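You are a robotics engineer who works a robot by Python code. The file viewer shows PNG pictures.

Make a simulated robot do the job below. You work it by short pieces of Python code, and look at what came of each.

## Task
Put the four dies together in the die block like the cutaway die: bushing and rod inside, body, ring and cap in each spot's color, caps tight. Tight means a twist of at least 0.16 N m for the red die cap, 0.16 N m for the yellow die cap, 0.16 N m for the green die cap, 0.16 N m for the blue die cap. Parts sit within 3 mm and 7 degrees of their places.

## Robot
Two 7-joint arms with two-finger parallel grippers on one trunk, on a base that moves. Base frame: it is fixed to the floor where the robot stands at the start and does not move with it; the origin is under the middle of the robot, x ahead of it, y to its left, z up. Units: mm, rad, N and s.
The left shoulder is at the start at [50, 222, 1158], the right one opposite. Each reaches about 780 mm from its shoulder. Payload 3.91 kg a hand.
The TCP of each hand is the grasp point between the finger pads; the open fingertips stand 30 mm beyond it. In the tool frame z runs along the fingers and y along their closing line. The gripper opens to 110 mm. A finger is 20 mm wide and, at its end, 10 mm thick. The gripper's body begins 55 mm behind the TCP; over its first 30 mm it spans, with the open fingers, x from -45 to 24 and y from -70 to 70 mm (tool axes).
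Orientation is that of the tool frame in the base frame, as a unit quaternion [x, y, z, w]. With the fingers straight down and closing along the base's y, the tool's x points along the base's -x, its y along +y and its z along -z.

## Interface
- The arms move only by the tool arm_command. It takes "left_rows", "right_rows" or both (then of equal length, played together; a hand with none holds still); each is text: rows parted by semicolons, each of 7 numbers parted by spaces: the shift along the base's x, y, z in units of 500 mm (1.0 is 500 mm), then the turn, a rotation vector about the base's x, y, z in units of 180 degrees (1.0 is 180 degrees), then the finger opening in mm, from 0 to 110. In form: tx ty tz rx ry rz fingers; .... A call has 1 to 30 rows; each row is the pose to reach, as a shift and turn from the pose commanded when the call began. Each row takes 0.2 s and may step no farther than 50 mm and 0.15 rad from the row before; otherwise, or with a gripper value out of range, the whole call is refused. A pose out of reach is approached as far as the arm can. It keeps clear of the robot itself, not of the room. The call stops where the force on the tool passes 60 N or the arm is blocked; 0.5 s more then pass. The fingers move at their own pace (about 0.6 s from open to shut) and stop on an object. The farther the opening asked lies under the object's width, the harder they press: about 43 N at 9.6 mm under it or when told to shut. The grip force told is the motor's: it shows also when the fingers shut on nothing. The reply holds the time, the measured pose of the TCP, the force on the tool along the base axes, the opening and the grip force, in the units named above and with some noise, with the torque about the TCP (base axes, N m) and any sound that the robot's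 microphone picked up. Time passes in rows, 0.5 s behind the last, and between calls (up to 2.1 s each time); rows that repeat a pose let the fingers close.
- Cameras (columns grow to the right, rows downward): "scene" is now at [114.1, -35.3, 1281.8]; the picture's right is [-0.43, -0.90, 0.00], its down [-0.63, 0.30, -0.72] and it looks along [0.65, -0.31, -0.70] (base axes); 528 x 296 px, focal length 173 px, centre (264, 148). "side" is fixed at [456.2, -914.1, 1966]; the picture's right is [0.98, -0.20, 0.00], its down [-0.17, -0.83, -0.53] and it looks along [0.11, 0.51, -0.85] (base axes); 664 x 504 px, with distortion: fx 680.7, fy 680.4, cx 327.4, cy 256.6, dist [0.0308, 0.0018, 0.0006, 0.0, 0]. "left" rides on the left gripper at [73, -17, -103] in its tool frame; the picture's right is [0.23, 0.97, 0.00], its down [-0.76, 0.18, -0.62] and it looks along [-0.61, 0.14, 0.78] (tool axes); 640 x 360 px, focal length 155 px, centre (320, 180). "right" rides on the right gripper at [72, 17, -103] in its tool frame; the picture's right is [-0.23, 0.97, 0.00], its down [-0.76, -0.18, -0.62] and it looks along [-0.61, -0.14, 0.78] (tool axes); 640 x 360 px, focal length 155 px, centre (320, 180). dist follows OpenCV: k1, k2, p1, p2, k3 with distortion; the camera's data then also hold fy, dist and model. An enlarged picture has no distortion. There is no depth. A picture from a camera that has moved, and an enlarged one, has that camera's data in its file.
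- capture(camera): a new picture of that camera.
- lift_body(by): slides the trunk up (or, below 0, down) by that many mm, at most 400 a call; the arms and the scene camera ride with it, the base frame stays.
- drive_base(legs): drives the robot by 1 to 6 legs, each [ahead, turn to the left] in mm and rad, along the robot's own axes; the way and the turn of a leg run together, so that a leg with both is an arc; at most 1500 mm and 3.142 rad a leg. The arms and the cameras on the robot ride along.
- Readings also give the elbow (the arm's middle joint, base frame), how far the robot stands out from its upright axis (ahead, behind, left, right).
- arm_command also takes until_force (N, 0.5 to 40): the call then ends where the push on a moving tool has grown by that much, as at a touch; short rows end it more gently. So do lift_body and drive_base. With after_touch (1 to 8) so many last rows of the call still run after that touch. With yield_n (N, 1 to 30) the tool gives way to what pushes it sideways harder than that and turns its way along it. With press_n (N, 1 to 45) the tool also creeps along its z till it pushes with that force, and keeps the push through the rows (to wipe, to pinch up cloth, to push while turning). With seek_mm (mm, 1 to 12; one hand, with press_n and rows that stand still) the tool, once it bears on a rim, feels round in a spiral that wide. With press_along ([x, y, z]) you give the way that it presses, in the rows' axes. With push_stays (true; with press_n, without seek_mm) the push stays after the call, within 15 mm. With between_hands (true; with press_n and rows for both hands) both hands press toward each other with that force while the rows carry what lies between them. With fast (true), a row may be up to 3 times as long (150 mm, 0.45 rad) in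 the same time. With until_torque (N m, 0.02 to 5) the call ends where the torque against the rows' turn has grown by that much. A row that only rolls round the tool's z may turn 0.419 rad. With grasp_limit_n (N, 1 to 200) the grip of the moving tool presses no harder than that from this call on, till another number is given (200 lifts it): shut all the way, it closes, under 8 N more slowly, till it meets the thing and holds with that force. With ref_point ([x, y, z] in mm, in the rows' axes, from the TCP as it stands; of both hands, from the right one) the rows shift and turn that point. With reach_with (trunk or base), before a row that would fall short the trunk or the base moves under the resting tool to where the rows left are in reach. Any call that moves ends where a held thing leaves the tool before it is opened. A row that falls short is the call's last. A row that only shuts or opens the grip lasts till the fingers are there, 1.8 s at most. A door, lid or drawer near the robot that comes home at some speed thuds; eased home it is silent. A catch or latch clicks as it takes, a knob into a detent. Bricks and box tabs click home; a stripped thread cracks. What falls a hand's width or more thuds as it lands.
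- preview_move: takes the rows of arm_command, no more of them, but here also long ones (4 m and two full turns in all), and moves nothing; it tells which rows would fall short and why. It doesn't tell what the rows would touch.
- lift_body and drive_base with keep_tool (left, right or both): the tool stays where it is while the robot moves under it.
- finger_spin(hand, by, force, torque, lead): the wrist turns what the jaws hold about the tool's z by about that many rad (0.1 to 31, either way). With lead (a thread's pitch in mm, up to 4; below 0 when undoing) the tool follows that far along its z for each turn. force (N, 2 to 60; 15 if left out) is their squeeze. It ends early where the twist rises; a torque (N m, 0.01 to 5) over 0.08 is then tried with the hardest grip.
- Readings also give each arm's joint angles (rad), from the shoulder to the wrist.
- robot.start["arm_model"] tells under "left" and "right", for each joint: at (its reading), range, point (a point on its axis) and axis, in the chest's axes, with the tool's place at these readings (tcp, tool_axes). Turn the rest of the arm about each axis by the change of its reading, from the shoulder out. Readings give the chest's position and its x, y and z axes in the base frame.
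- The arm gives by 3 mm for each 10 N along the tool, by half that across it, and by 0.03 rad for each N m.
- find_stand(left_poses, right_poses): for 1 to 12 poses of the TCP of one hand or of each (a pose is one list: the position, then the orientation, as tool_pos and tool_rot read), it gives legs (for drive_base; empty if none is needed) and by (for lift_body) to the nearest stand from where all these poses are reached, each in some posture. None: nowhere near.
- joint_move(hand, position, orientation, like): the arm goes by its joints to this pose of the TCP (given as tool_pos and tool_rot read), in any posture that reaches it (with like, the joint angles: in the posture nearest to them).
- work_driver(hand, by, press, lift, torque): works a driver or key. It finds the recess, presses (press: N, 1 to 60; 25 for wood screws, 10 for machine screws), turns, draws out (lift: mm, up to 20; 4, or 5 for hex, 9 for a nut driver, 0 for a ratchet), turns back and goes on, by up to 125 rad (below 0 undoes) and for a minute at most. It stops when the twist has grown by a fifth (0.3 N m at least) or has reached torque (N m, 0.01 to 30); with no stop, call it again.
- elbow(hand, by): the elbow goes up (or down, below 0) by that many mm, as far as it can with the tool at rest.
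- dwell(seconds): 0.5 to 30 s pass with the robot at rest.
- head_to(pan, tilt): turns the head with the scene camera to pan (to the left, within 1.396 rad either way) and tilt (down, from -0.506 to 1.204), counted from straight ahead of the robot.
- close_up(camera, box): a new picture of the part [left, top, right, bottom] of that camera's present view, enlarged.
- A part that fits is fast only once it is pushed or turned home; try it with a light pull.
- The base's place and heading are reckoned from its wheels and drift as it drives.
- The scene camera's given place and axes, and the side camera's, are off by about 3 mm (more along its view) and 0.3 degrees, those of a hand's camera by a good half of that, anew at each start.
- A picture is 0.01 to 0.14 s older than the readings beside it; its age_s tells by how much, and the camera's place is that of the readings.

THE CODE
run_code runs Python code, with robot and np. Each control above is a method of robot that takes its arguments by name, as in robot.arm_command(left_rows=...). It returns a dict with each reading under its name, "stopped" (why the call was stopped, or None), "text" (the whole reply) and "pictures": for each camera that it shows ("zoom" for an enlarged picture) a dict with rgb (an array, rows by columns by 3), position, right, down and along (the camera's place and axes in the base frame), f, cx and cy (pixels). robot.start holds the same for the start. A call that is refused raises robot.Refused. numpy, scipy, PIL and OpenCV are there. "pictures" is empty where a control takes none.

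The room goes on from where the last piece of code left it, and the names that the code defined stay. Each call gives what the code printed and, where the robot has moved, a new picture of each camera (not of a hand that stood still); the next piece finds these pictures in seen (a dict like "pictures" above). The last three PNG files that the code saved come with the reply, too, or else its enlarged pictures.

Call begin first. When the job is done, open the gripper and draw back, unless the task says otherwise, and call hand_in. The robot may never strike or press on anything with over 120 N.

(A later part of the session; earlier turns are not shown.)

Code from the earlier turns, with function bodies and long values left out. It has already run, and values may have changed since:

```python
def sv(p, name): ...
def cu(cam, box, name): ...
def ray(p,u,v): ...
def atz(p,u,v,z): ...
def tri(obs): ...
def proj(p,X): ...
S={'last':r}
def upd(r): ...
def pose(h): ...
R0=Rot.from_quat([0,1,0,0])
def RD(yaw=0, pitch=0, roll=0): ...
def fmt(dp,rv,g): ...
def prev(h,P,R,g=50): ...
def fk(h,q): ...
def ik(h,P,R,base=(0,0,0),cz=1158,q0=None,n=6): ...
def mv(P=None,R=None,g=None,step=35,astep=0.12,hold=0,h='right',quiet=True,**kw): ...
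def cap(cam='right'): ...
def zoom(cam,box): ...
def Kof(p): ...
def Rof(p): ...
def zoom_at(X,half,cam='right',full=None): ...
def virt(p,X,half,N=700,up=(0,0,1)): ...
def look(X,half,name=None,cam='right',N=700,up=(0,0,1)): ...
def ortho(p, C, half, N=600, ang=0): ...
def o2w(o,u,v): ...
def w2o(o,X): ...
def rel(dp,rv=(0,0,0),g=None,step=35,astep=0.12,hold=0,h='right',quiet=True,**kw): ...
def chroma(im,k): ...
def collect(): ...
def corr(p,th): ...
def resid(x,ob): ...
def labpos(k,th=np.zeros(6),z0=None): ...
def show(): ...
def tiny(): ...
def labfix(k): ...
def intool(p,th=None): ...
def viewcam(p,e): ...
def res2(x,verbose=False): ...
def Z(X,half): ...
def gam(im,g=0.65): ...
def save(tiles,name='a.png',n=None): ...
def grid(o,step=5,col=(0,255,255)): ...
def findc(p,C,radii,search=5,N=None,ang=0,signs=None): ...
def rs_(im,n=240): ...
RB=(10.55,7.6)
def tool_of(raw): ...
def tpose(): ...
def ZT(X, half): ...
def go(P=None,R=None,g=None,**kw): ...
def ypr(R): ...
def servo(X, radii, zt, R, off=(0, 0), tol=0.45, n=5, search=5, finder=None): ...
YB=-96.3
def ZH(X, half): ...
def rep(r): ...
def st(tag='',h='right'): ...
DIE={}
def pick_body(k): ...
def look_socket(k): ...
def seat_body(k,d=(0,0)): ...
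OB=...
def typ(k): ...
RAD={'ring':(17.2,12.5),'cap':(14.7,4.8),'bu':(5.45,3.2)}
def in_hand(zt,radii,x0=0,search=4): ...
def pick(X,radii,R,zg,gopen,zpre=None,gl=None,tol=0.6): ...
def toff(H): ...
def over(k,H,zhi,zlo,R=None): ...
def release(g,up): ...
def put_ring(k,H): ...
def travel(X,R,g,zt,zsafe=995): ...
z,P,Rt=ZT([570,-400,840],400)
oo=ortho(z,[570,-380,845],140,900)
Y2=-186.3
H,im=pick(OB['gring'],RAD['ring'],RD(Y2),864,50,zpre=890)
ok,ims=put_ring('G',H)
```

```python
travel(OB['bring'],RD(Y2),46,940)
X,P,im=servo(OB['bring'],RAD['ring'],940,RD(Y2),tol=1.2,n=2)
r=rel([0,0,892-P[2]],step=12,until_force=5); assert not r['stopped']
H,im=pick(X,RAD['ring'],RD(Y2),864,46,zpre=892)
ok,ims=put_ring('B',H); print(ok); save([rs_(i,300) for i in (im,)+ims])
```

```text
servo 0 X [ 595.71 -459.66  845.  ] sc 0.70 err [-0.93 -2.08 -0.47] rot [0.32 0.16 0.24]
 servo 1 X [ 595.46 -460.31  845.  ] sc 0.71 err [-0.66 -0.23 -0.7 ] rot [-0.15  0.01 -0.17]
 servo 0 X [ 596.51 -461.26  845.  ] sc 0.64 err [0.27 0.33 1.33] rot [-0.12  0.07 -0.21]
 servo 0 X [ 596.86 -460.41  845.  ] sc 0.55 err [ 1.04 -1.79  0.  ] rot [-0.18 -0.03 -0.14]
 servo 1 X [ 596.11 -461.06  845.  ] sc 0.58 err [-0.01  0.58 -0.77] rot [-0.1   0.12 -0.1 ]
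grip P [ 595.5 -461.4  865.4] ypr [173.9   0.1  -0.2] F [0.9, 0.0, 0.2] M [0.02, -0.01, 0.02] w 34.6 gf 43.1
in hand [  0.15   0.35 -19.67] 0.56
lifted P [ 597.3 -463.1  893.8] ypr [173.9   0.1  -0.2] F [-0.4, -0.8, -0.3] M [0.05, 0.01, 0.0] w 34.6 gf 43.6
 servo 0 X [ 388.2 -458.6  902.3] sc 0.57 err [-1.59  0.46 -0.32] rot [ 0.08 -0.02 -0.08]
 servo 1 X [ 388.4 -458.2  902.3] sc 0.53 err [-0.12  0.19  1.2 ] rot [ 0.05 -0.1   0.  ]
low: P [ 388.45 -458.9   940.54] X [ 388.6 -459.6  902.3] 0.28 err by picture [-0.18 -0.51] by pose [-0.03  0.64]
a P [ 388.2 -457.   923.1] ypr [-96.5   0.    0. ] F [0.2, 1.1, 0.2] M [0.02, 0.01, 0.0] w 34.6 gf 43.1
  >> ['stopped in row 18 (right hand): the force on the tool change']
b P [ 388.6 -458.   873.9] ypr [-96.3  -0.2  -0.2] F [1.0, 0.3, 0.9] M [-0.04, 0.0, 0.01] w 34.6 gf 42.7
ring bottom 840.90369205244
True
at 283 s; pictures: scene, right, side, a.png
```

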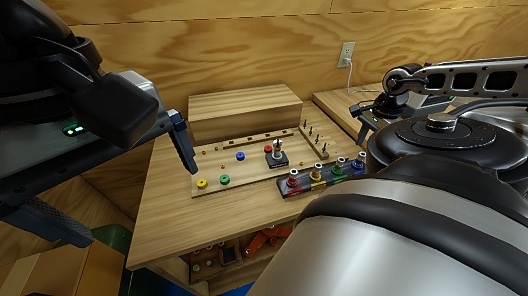

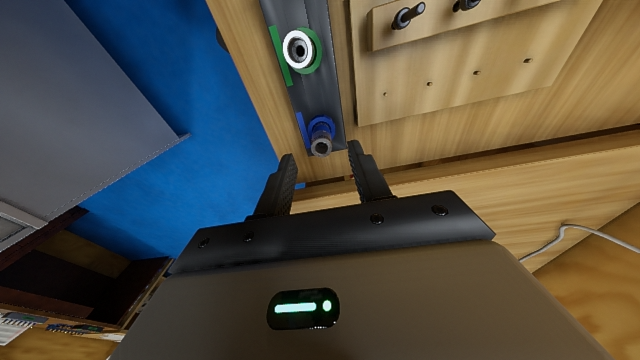

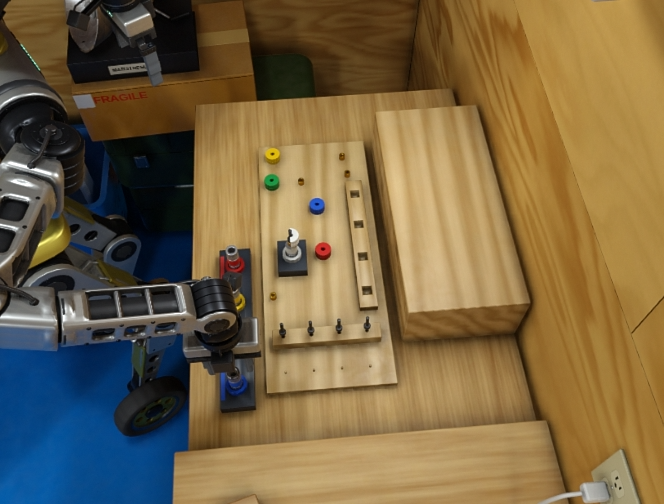

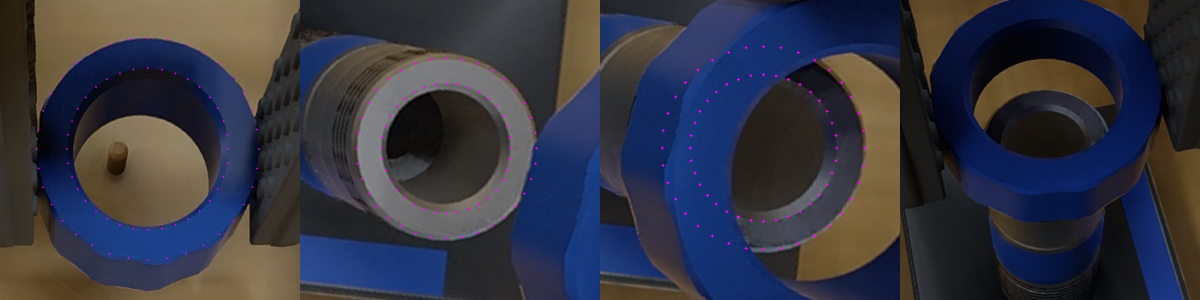

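```python
travel(OB['bu3'],RD(YB),30,890)
H,im=pick(OB['bu3'],RAD['bu'],RD(YB),870,30,zpre=890,gl=20)
zh=ZH([0,0,-30],20); v=virt(zh,[0,0,-30],20,400)
P,_=tpose(); zs=zoom_at(P+[0,0,-30],25,'scene'); 
save([rs_(im,400),gam(v['rgb']),virt(zs,P+[0,0,-30],25,400)])
```

```text
servo 0 X [577.85 -38.72 846.66] sc 0.65 err [-1.86  1.55  1.12] rot [-0.11 -0.13 -0.01]
 servo 1 X [577.55 -38.72 846.66] sc 0.65 err [-0.38  0.68  1.01] rot [-0.25 -0.19 -0.03]
 servo 0 X [576.85 -38.62 846.66] sc 0.55 err [0.19 1.23 0.11] rot [-0.15 -0.33 -0.05]
 servo 1 X [577.85 -38.12 846.66] sc 0.56 err [-0.13 -0.1   0.28] rot [-0.01  0.3   0.02]
grip P [578.3 -38.7 869.5] ypr [-96.3   0.    0.2] F [0.2, 0.2, 0.6] M [0.02, -0.03, -0.03] w 11.2 gf 18.2
in hand [  0.4    0.3  -23.32] 0.47
lifted P [576.7 -37.4 899.2] ypr [-96.3   0.    0.2] F [0.4, -0.4, -0.2] M [0.01, -0.01, -0.01] w 11.2 gf 18.8
at 295 s; pictures: scene, right, side, a.png
```

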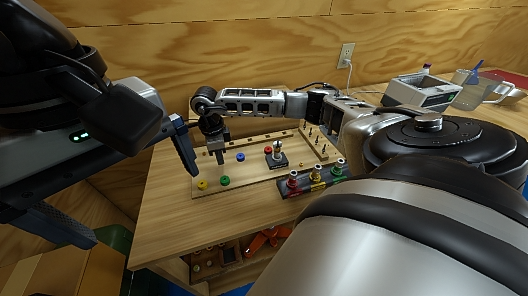

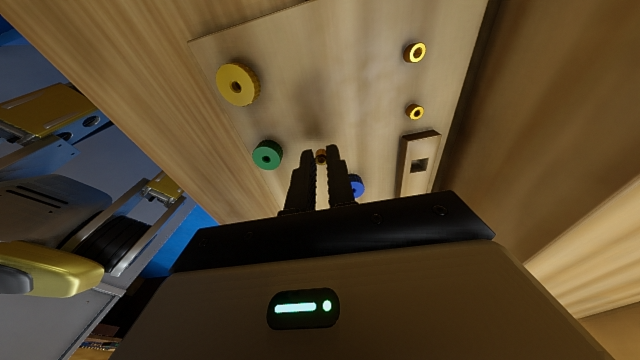

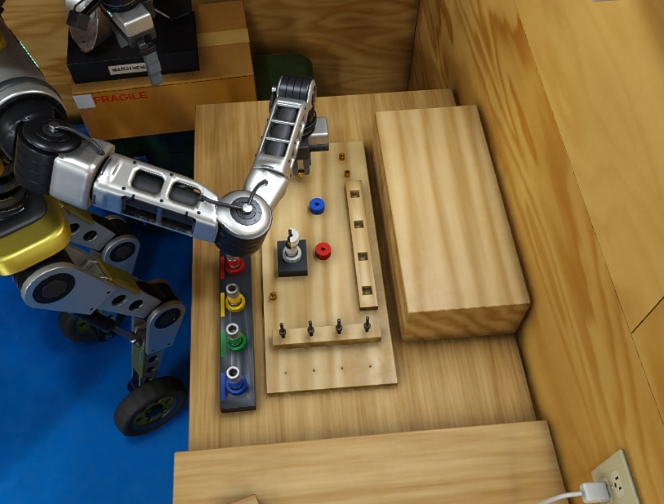

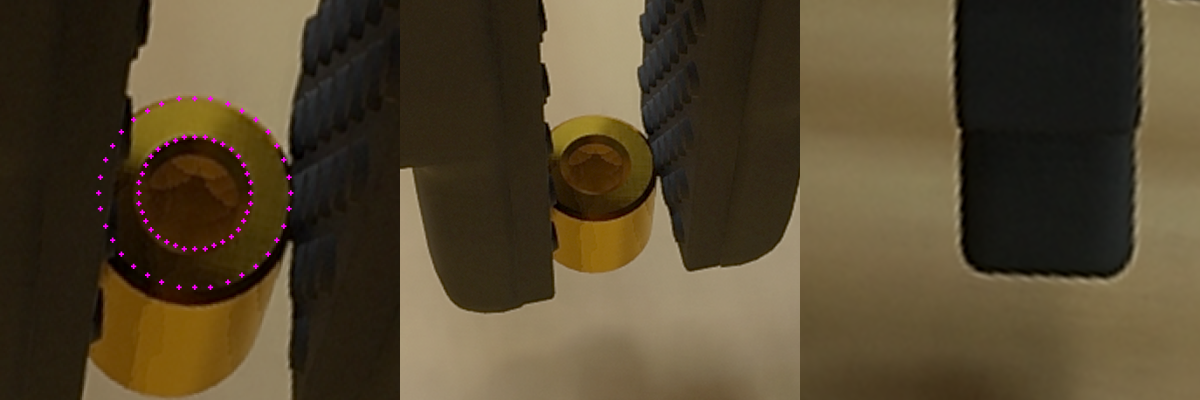

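```python
def fine(k,H,zt,tol=0.5,n=4,R=None,radii=RB,ztop=None):
    R=R or RD(YB); C=DIE[k].copy()
    if ztop: C[2]=ztop
    for i in range(n):
        z,P,Rt=ZT(C,20); X2,sc,im=findc(z,C,radii,3); e=X2-R.apply([*toff(H),0])-P; e[2]=zt-P[2]
        print(' fine',i,X2,round(sc,2),e)
        if sc<0.12: print('LOW'); return None,im,P
        if np.hypot(*e[:2])<tol or i==n-1: break
        if abs(e[2])<1.2: e[2]=0
        rel(e,hold=1)
    return e,im,P
ims=over('R',H,995,946)
e,im2,P=fine('R',H,944)
r=rel([e[0]*0.5,e[1]*0.5,-14],step=1,until_force=3); st('in'); print(tpose()[0])
z,P,Rt=ZT(DIE['R'],25)
save([rs_(ims[0],400),rs_(im2,400),gam(virt(z,DIE['R'],20,400)['rgb'])])
```

```text
servo 0 X [ 416.61 -221.04  902.3 ] sc 0.69 err [-1.58  1.44  0.98] rot [-0.25  0.2   0.  ]
 servo 1 X [ 415.91 -219.74  902.3 ] sc 0.68 err [-0.22  0.43  1.01] rot [ 0.21 -0.14 -0.06]
low: P [ 416.16 -219.09  947.93] X [ 415.61 -219.94  902.3 ] 0.2 err by picture [-0.8  -0.42] by pose [-0.5  -0.27]
 fine 0 [ 415.61 -219.89  902.3 ] 0.2 [-0.8  -0.37 -3.93]
 fine 1 [ 415.71 -219.89  902.3 ] 0.22 [-0.73  0.08  0.26]
 fine 2 [ 416.21 -220.19  902.3 ] 0.21 [ 0.76 -0.25  0.19]
 fine 3 [ 416.21 -220.19  902.3 ] 0.2 [0.21 0.19 0.36]
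  >> ['stopped in row 15 (right hand): the force on the tool change']
in P [ 414.4 -220.1  931. ] ypr [-96.2  -0.2  -0.1] F [-0.3, -0.3, 0.2] M [0.04, 0.02, -0.01] w 11.2 gf 18.7
[ 415.25 -220.41  931.59]
at 305 s; pictures: scene, right, side, a.png
```

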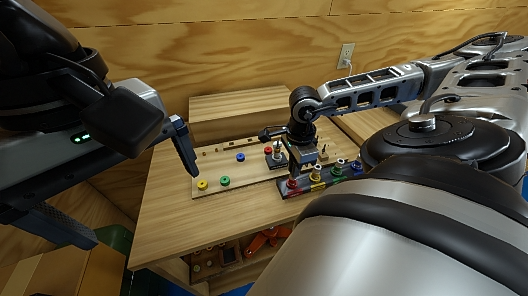

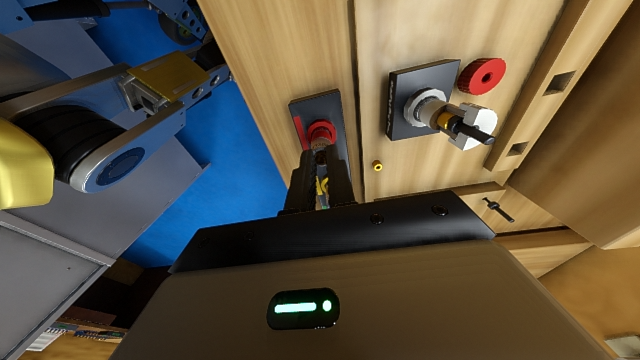

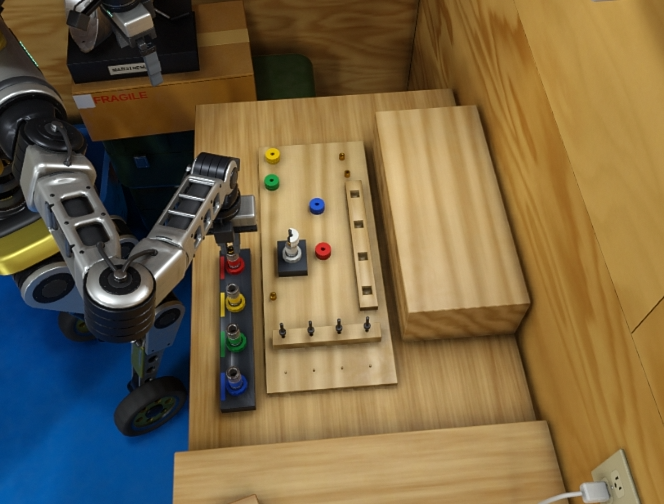

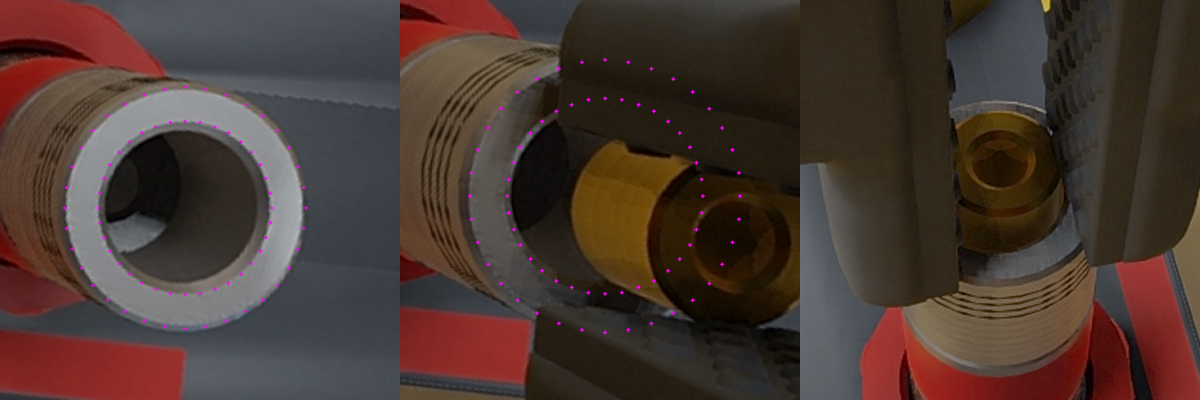

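```python
def peek(k,zt=965,zplane=894,half=13):
    R=RD(YB); C=DIE[k].copy(); Pt=C+R.apply([-72,-16,0]); Pt[2]=zt
    go(Pt,R,hold=1); C[2]=zplane
    z,P,Rt=ZT(C,20); oo=ortho(z,C,half,400); oo['rgb']=gam(oo['rgb']); return z,grid(oo)
rel([0,0,1.0]); release(22,33)
z,t=peek('R'); save([t])
```

```text
at 309 s; pictures: scene, right, side, a.png
```

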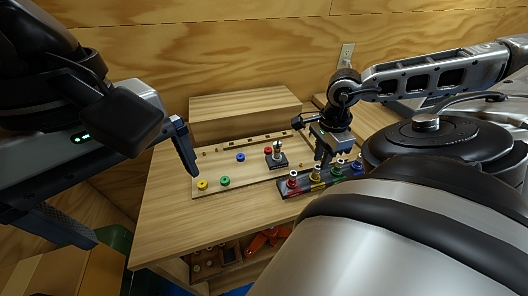

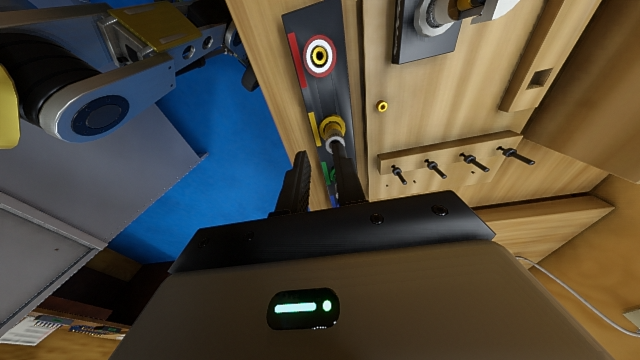

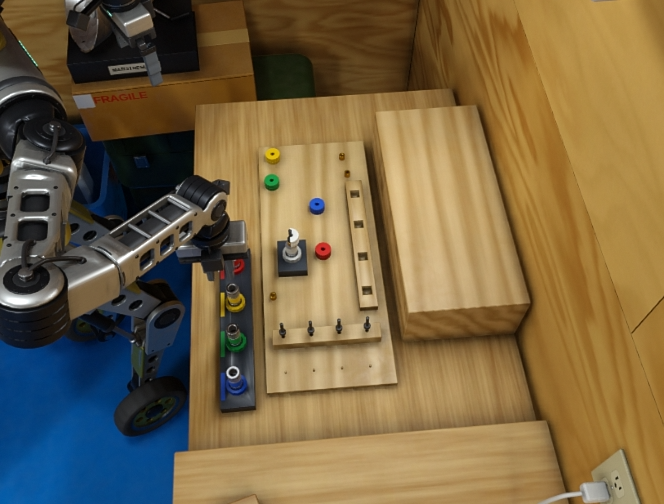

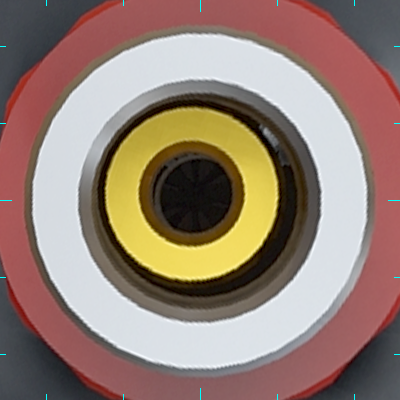

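```python
def put_bu(k,H):
    ims=over(k,H,995,945)
    e,im2,P=fine(k,H,944)
    if e is None or np.hypot(*e[:2])>1.5: return False,[ims[0],im2]
    r=rel([e[0]*0.5,e[1]*0.5,930-P[2]],step=1,until_force=3); st('in'); P,_=tpose(); print(P)
    if P[2]>934.5: return False,[ims[0],im2]
    rel([0,0,1.0]); release(22,33)
    z,t=peek(k); return True,[ims[0],im2,t]
Y0=-6.3
travel(OB['bu2'],RD(Y0),20,930); st(); print(S['last']['right_joint angles'])
X,P,im=servo(OB['bu2'],RAD['bu'],930,RD(Y0),tol=1.0,n=2)
r=rel([0,0,890-P[2]],step=12,until_force=5); assert not r['stopped']
X,P,im=servo(X,RAD['bu'],890,RD(Y0),tol=0.7,n=3)
z,P,Rt=ZT(X,45); save([grid(ortho(z,[X[0],X[1],846],40,500,Y0))])
```

```text
P [672.6 -40.7 929.9] ypr [-6.7 -0.2  0. ] F [0.9, 0.2, -0.4] M [0.0, 0.02, -0.04] w 19.5 gf 0.0
[1.257, 0.691, -1.199, 1.157, -1.862, 1.621, -2.18]
 servo 0 X [673.42 -37.77 846.73] sc 0.73 err [0.22 2.39 0.41] rot [0.03 0.26 0.52]
 servo 1 X [673.42 -37.17 846.73] sc 0.74 err [ 0.14 -0.79  0.27] rot [-0.18 -0.23 -0.19]
 servo 0 X [673.42 -37.77 846.73] sc 0.56 err [ 0.   -0.49 -1.22] rot [-0.21 -0.09 -0.12]
at 316 s; pictures: scene, right, side, a.png
```

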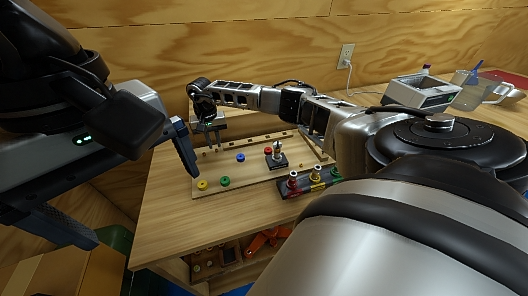

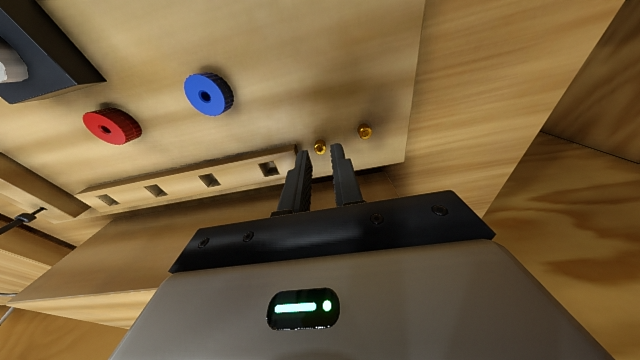

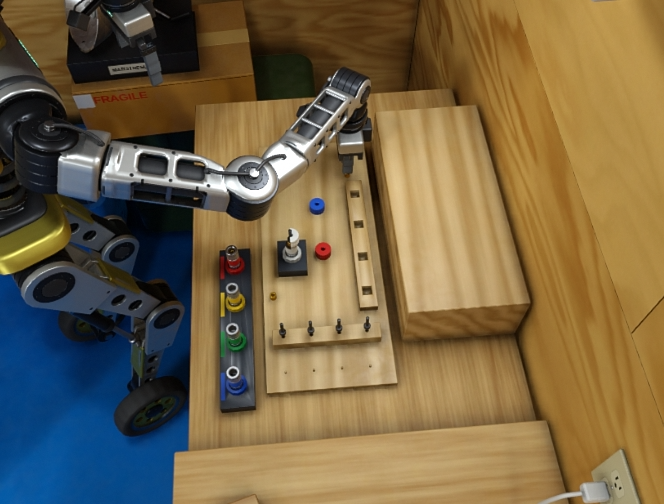

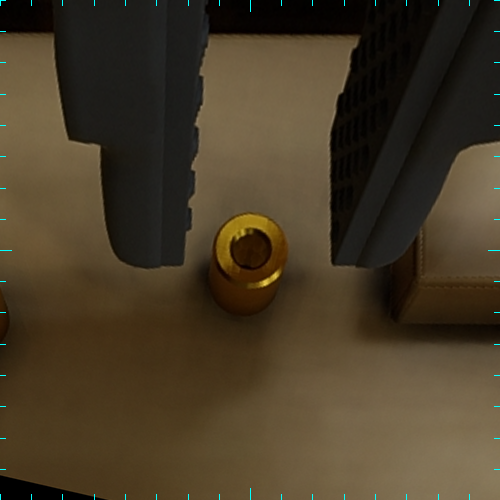

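```python
H,im=pick(X,RAD['bu'],RD(Y0),870,20,zpre=890,gl=20)
ok,ims=put_bu('Y',H); print(ok); save([rs_(i,300) for i in [im]+ims])
```

```text
servo 0 X [673.32 -37.87 846.73] sc 0.58 err [-0.1  -0.59 -1.22] rot [-0.21 -0.09 -0.12]
 servo 0 X [673.72 -38.17 846.73] sc 0.51 err [-0.45 -1.76  0.35] rot [-0.24 -0.16 -0.18]
 servo 1 X [673.12 -37.67 846.73] sc 0.49 err [-0.44  0.86  1.19] rot [ 0.05  0.33 -0.17]
 servo 2 X [673.62 -37.87 846.73] sc 0.52 err [ 0.25 -0.09  1.14] rot [-0.28 -0.2  -0.11]
grip P [672.9 -36.9 871.2] ypr [-6.2  0.2 -0. ] F [-0.5, -0.1, -0.2] M [-0.05, -0.03, -0.01] w 10.8 gf 19.7
in hand [  0.8    0.3  -23.46] 0.41
lifted P [671.8 -37.9 900.7] ypr [-6.2  0.2 -0. ] F [0.2, 0.0, 0.3] M [0.02, -0.01, 0.02] w 10.8 gf 19.5
 servo 0 X [ 406.84 -300.3   902.3 ] sc 0.66 err [-0.49 -0.34  1.35] rot [0.03 0.02 0.44]
low: P [ 408.35 -298.98  945.74] X [ 408.14 -299.1   902.3 ] 0.2 err by picture [-0.42  0.71] by pose [-1.62 -0.04]
 fine 0 [ 408.14 -299.05  902.3 ] 0.2 [-0.42  0.76 -1.74]
 fine 1 [ 406.94 -299.75  902.3 ] 0.22 [ 0.12 -0.43 -1.19]
  >> ['stopped in row 8 (right hand): the force on the tool changed']
in P [ 406.1 -297.9  939.6] ypr [-96.5   0.1  -0.2] F [-0.6, -0.2, 0.6] M [0.03, -0.02, 0.04] w 10.8 gf 19.1
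[ 407.   -299.99  939.84]
False
at 330 s; pictures: scene, right, side, a.png
```

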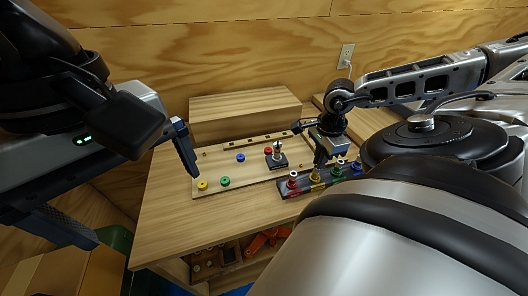

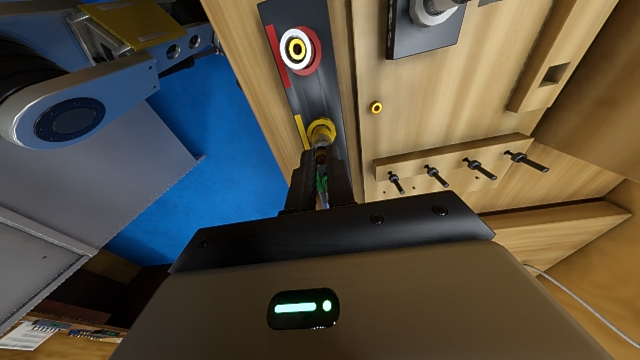

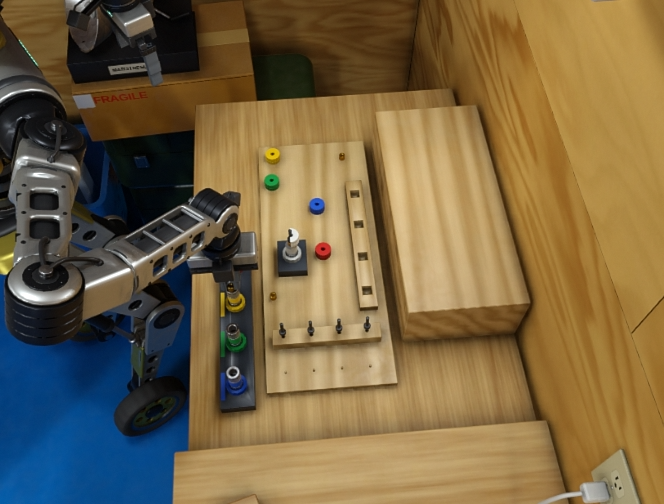

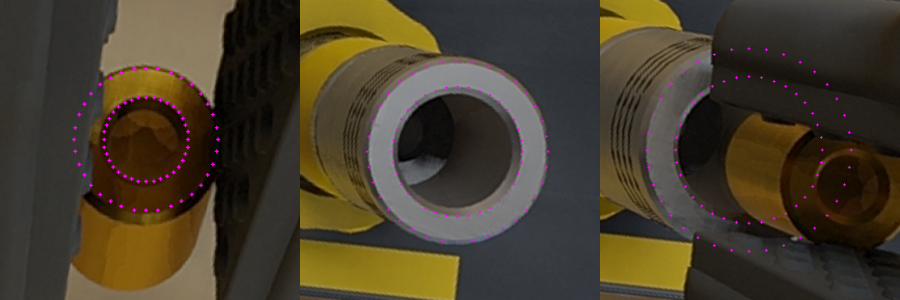

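```python
def rimview(k,half=12):
    z,P,Rt=ZT(DIE[k],20); X2,sc,im=findc(z,DIE[k],RB,3); print('body',X2,round(sc,2),'P',P,'body in hand',(RD(YB)*R0.inv()).inv().apply(X2-P))
    oo=ortho(z,X2,half,500,YB); oo['rgb']=gam(oo['rgb'],0.55); zs=zoom_at(DIE[k],20,'side')
    return [grid(oo),gam(virt(zs,DIE[k]+[0,-4,4],22,500)['rgb'])]
print(in_hand(H[2],RAD['bu'])[:2])
save(rimview('Y'))
```

```text
(array([  0.8 ,   0.3 , -23.46]), 0.410977840423584)
body [ 407.94 -300.45  902.3 ] 0.24 P [ 407.   -299.99  939.84] body in hand [  0.35   0.99 -37.54]
at 330 s; pictures: a.png
```

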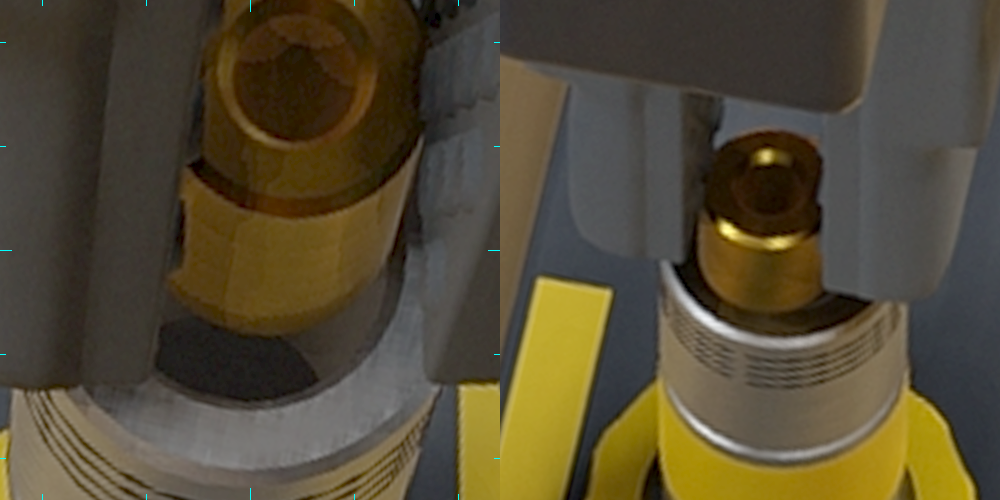

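```python
rel([0.8,0.5,0],hold=1)
r=rel([0,0,-10],step=1,until_force=4.5); st('in'); P,_=tpose(); print(P)
if P[2]<934.5:
    rel([0,0,1.0]); release(22,33); z,t=peek('Y'); save([t])
else: save(rimview('Y'))
```

```text
>> ['stopped in row 3 (right hand): the force on the tool changed']
in P [ 407.4 -297.7  939.3] ypr [-96.6  -0.   -0.2] F [-0.3, -0.1, 0.8] M [-0.04, 0.03, -0.03] w 10.8 gf 19.9
[ 407.47 -298.97  939.26]
body [ 407.24 -299.95  902.3 ] 0.21 P [ 407.47 -298.97  939.26] body in hand [  1.    -0.12 -36.96]
at 331 s; pictures: scene, side, a.png
```

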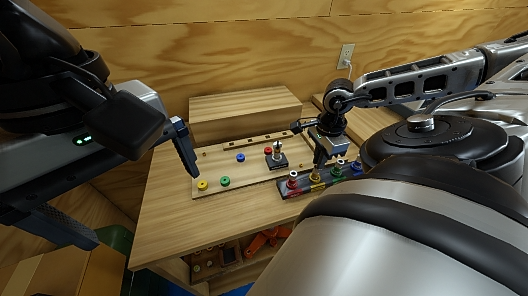

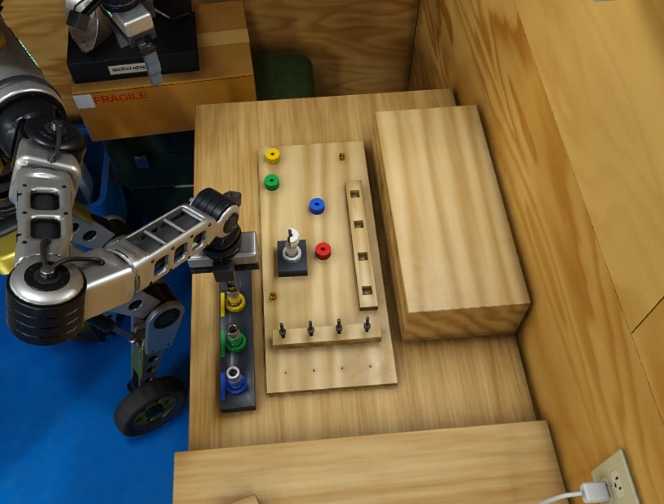

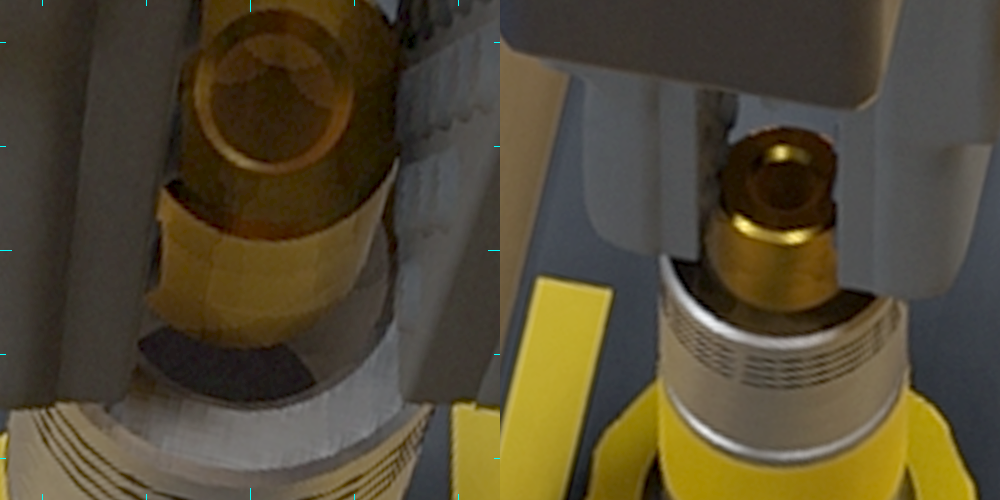

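```python
rel([0.1,1.4,1.0],hold=1)
r=rel([0,0,-11],step=1,until_force=4.5); st('in'); P,_=tpose(); print(P)
if P[2]<934.5:
    rel([0,0,1.0]); release(22,33); z,t=peek('Y'); save([t])
else: save(rimview('Y'))
```

```text
>> ['stopped in row 11 (right hand): the force on the tool change']
in P [ 407.5 -296.3  932.5] ypr [-96.6   0.    0. ] F [0.5, 0.9, 1.1] M [0.01, 0.02, 0.03] w 10.8 gf 19.7
[ 407.07 -297.1   932.48]
at 339 s; pictures: scene, right, side, a.png
```

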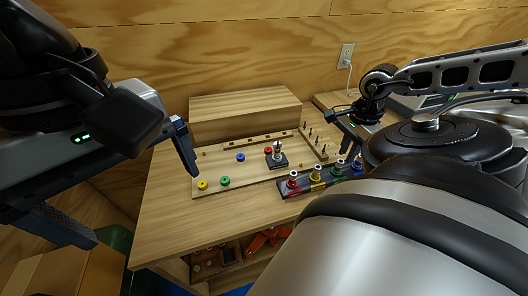

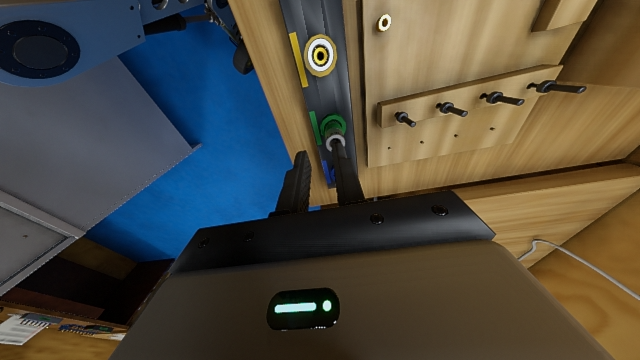

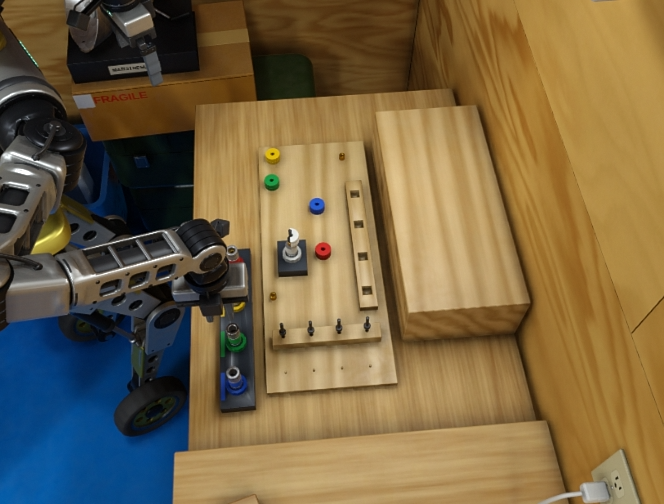

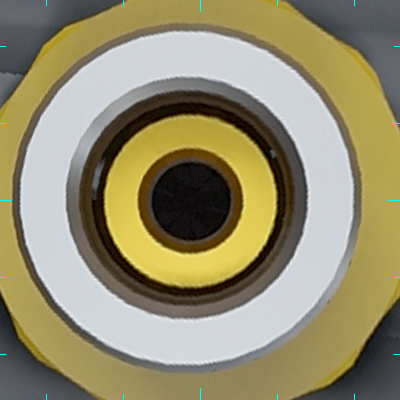

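```python
Xb=np.array([673,9,844.6]); ob=[]
for yaw in (Y2,Y0):
    p,_=tpose()
    if yaw==Y2: travel(Xb,RD(yaw),26,905)
    else:
        go([660,9,975]); go([660,9,975],RD(-96)); go([*Xb[:2],975],RD(yaw)); go([*Xb[:2],905],RD(yaw),step=25,hold=1)
    for j in range(3):
        z,P,Rt=ZT(Xb,16); X,sc,im=findc(z,Xb,RAD['bu'],6); ob.append((z,*proj(z,X))); print(yaw,X,round(sc,2))
        if j<2: rel([0,0,-5],hold=1)
Xb,res=tri(ob); print(Xb,res); tiny()
```

```text
-186.3 [673.8   8.8 844.6] 0.5
-186.3 [674.3   7.6 844.6] 0.49
-186.3 [673.4   9.5 844.6] 0.46
-6.3 [673.2   9.6 844.6] 0.61
-6.3 [673.3   9.  844.6] 0.61
-6.3 [673.4   9.4 844.6] 0.61
[673.57   8.99 843.84] [0.12, 1.27, 0.76, 0.49, 0.12, 0.35]
at 355 s; pictures: scene, right, side, t.png
```

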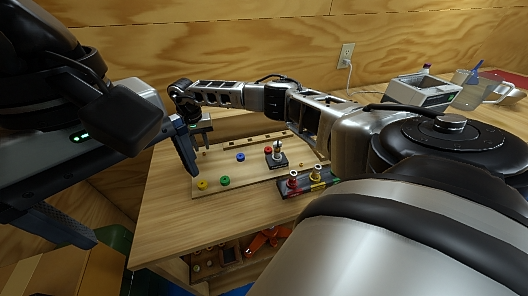

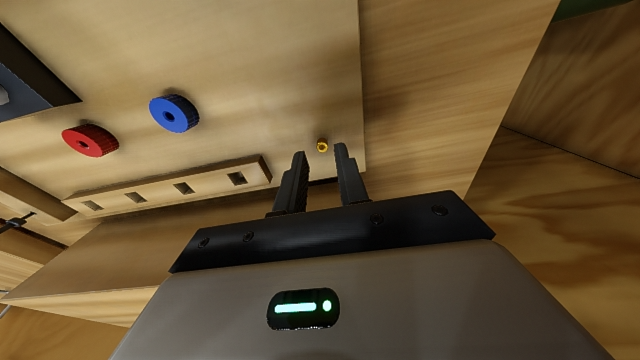

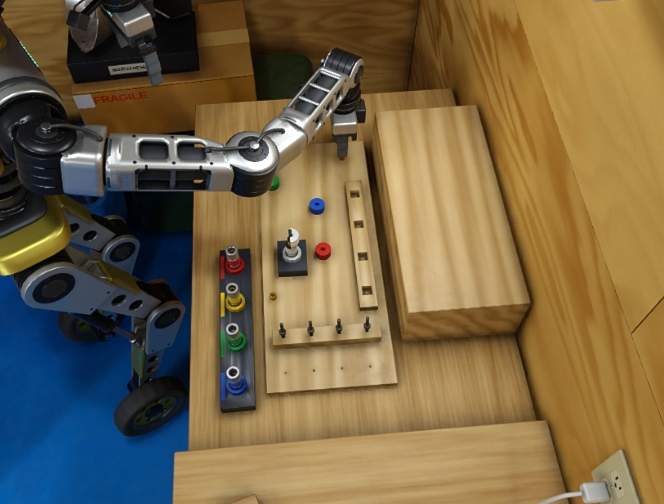

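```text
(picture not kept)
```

```python
Xb[2]=844.2
def put_bu(k,H):
    ims=over(k,H,995,944)
    e,im2,P=fine(k,H,942)
    if e is None or np.hypot(*e[:2])>1.5: return False,[ims[0],im2]
    r=rel([e[0]*0.5,e[1]*0.5,929-P[2]],step=1,until_force=4); st('in'); P,_=tpose(); print(P)
    if P[2]>934: return False,rimview(k)
    rel([0,0,1.0]); release(22,33)
    z,t=peek(k); return True,[ims[0],im2,t]
H,im=pick(Xb,RAD['bu'],RD(Y0),868.3,26,zpre=890,gl=20)
ok,ims=put_bu('G',H); print(ok); save([rs_(i,300 if ok else 450) for i in [im]+ims])
```

```text
servo 0 X [673.57   9.29 844.2 ] sc 0.61 err [ 1.22  0.81 -4.39] rot [ 0.29 -0.01  0.1 ]
 servo 1 X [672.87  10.29 844.2 ] sc 0.56 err [-0.22  0.6  -0.47] rot [-0.19 -0.15  0.08]
 servo 0 X [673.17   8.99 844.2 ] sc 0.42 err [-1.12 -0.09 -0.04] rot [-0.2  -0.15 -0.07]
 servo 1 X [673.27   9.59 844.2 ] sc 0.40 err [-0.19 -0.96 -0.28] rot [-0.16 -0.12  0.04]
 servo 2 X [674.17   8.89 844.2 ] sc 0.39 err [ 1.07  0.7  -0.57] rot [-0.16 -0.17 -0.1 ]
 servo 3 X [673.67   8.89 844.2 ] sc 0.41 err [0.44 0.2  0.33] rot [-0.09 -0.19  0.02]
grip P [674.    8.3 869.1] ypr [-6.3  0.1  0.1] F [0.1, 0.0, 0.3] M [0.01, 0.02, -0.01] w 11.3 gf 18.9
in hand [ -0.2    0.   -24.06] 0.44
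lifted P [674.7   8.6 898.4] ypr [-6.3  0.1  0.1] F [-0.4, 0.5, -0.9] M [-0.01, -0.01, 0.01] w 11.3 gf 18.2
 servo 0 X [ 397.36 -377.81  902.3 ] sc 0.63 err [ 0.19 -0.21 -0.54] rot [ 0.1   0.02 -0.38]
low: P [ 398.47 -379.61  940.86] X [ 398.16 -379.01  902.3 ] 0.21 err by picture [-0.33  0.41] by pose [-1.28  0.71]
 fine 0 [ 398.11 -379.01  902.3 ] 0.22 [-0.38  0.41  1.14]
 fine 1 [ 397.41 -378.81  902.3 ] 0.23 [-0.53  0.28  0.32]
 fine 2 [ 397.71 -379.61  902.3 ] 0.21 [ 0.13 -0.2   0.23]
  >> ['stopped in row 13 (right hand): the force on the tool change']
in P [ 396.8 -377.9  932.2] ypr [-96.3  -0.1  -0.1] F [-0.2, 0.2, 0.3] M [-0.01, 0.01, 0.01] w 11.2 gf 18.2
[ 396.69 -378.14  932.  ]
True
at 376 s; pictures: scene, right, side, a.png
```

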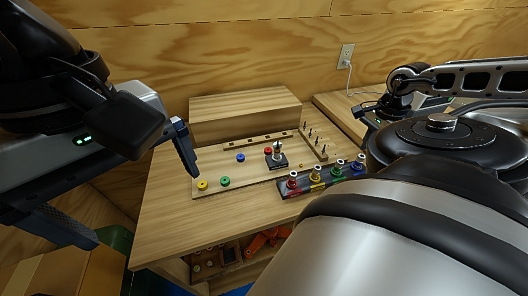

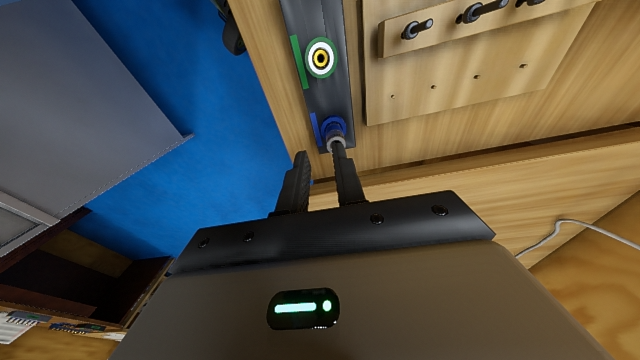

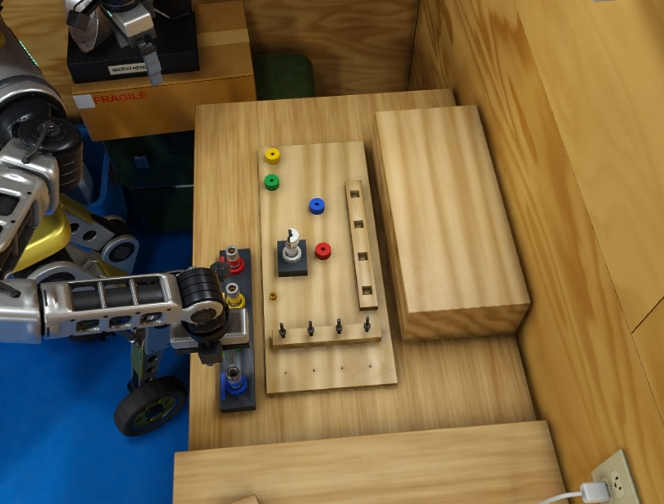

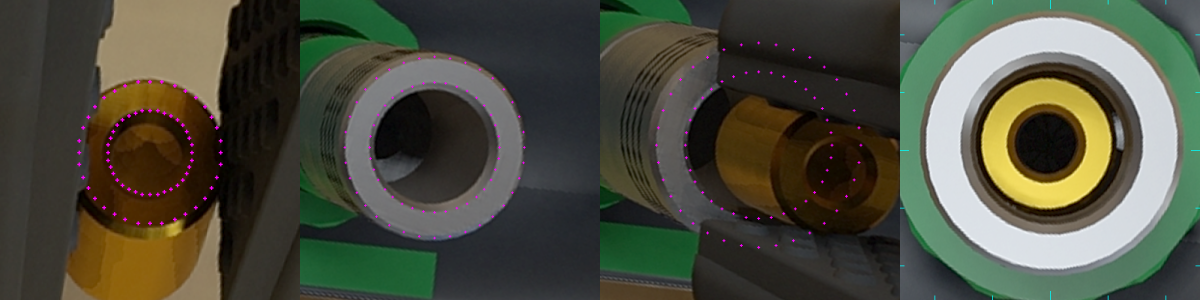

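```python
Xb=np.array([477.6,-295,844.2]); Y3=-83
travel(Xb,RD(Y3),26,950)
X,P,im=servo(Xb,RAD['bu'],950,RD(Y3),tol=1.2,n=2,search=8)
r=rel([0,0,890-P[2]],step=10,until_force=4); assert not r['stopped']
z,P,Rt=ZT([523,-224,935],35); zs=zoom_at([510,-235,950],60,'scene')
save([virt(z,[523,-224,935],35,400),virt(zs,[510,-235,950],70,400)])
```

```text
servo 0 X [ 476.9 -295.6  844.2] sc 0.64 err [-0.69 -0.86  0.41] rot [ 0.21  0.1  -0.19]
at 382 s; pictures: scene, right, side, a.png
```

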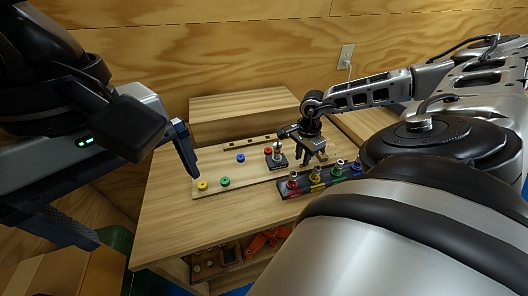

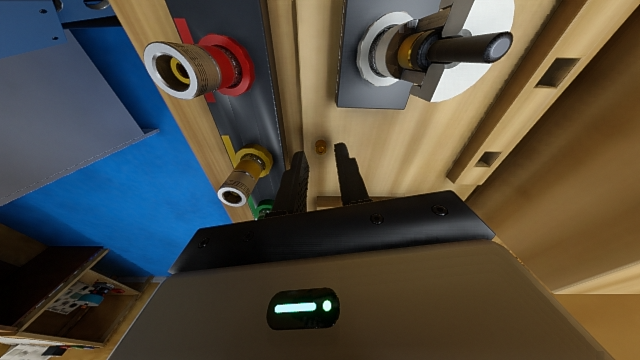

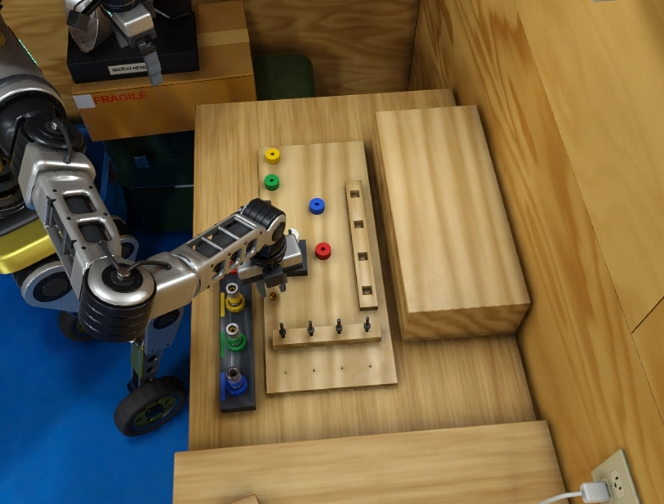

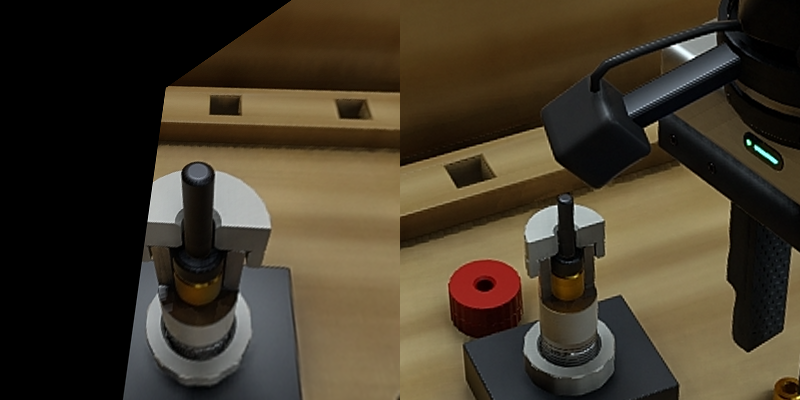

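```python
H,im=pick(X,RAD['bu'],RD(Y3),868.3,26,zpre=890,gl=20)
ok,ims=put_bu('B',H); print(ok); save([rs_(i,300 if ok else 450) for i in [im]+ims])
```

```text
servo 0 X [ 477.5 -295.3  844.2] sc 0.46 err [-0.04 -0.31  2.46] rot [ 0.23  0.18 -0.18]
 servo 0 X [ 477.4 -295.3  844.2] sc 0.47 err [ 0.18 -0.82 -1.44] rot [ 0.3   0.14 -0.26]
 servo 1 X [ 477.3 -295.6  844.2] sc 0.47 err [-0.56  0.24 -0.15] rot [-0.18  0.02  0.29]
 servo 2 X [ 477.1 -296.2  844.2] sc 0.44 err [ 0.51 -0.77 -0.16] rot [-0.14  0.01  0.23]
 servo 3 X [ 476.6 -297.2  844.2] sc 0.43 err [ 0.12 -0.1  -1.24] rot [-0.13 -0.03  0.37]
grip P [ 476.9 -297.6  869. ] ypr [-82.8   0.1   0.1] F [-1.5, -0.2, 0.0] M [-0.04, -0.02, 0.02] w 11.7 gf 17.3
in hand [ -0.8   -0.1  -24.19] 0.43
lifted P [ 478.2 -296.1  898.8] ypr [-82.8   0.1   0.1] F [-0.3, -1.5, -0.4] M [0.0, 0.0, 0.0] w 11.7 gf 17.2
 servo 0 X [ 387.85 -459.35  902.3 ] sc 0.58 err [ 0.9  -0.71 -2.96] rot [ 0.23 -0.11  0.2 ]
 servo 1 X [ 387.75 -458.95  902.3 ] sc 0.58 err [ 0.61 -0.67  1.45] rot [-0.16  0.17  0.18]
 servo 2 X [ 387.55 -458.35  902.3 ] sc 0.56 err [-0.4   0.21  0.66] rot [ 0.23 -0.08 -0.35]
low: P [ 390.63 -459.9   944.5 ] X [ 389.15 -458.45  902.3 ] 0.23 err by picture [-1.47  0.64] by pose [-2.47  0.69]
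 fine 0 [ 389.25 -458.4   902.3 ] 0.23 [-1.37  0.69 -2.5 ]
 fine 1 [ 388.75 -458.5   902.3 ] 0.21 [ 1.05  0.64 -1.07]
 fine 2 [ 388.95 -458.8   902.3 ] 0.21 [ 0.33 -0.23 -1.01]
  >> ['stopped in row 13 (right hand): the force on the tool change']
in P [ 389.5 -459.5  932.1] ypr [-95.9  -0.3  -0.1] F [0.0, 0.0, 0.5] M [-0.01, 0.0, -0.03] w 11.7 gf 17.3
[ 389.4  -459.78  931.6 ]
True
at 401 s; pictures: scene, right, side, a.png
```

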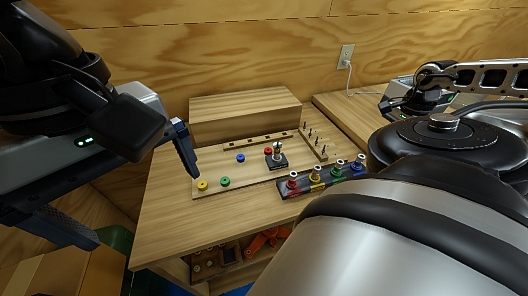

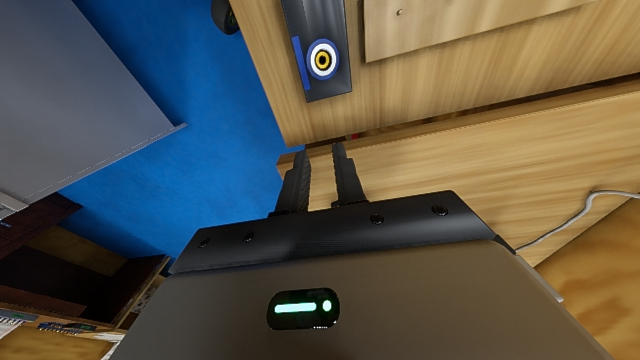

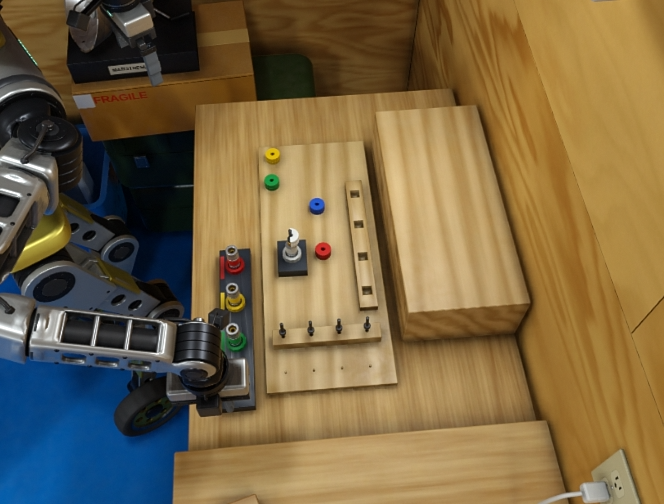

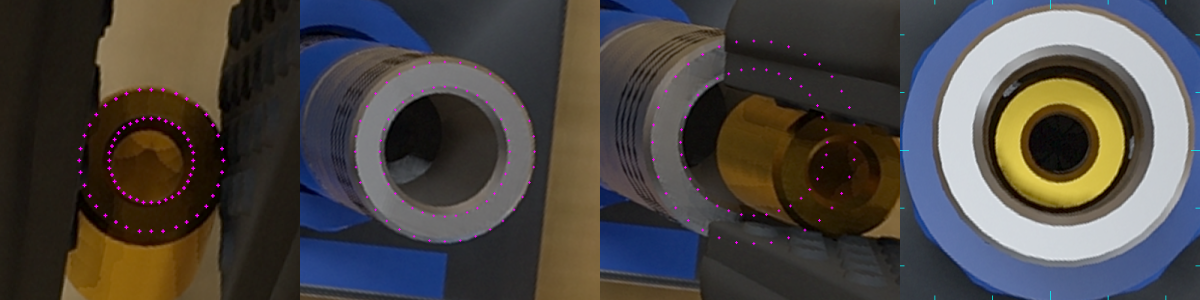

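```python
ROD=[np.array(v,float) for v in [(481,-386,899),(531,-391.5,899),(580,-397,899),(630,-402.5,899)]]
travel([555,-410],RD(YB),80,950)
VA=[ZT(X-[0,0,22],32)[0] for X in ROD]
go([555,-410,975]); go([555,-400,975],RD(-186)); go([555,-380,950],RD(-266),hold=1); st()
VB=[ZT(X-[0,0,22],32)[0] for X in ROD]
vA=[virt(V,X-[0,0,22],30,480) for V,X in zip(VA,ROD)]; vB=[virt(V,X-[0,0,22],30,480) for V,X in zip(VB,ROD)]
save([gam(v['rgb'][:,120:360]) for v in vA+vB],n=4)
```

```text
P [ 554.3 -380.   949.6] ypr [94.3  0.4 -0.1] F [0.0, 0.5, 0.5] M [-0.01, 0.0, 0.0] w 80.3 gf 0.1
at 411 s; pictures: scene, right, side, a.png
```

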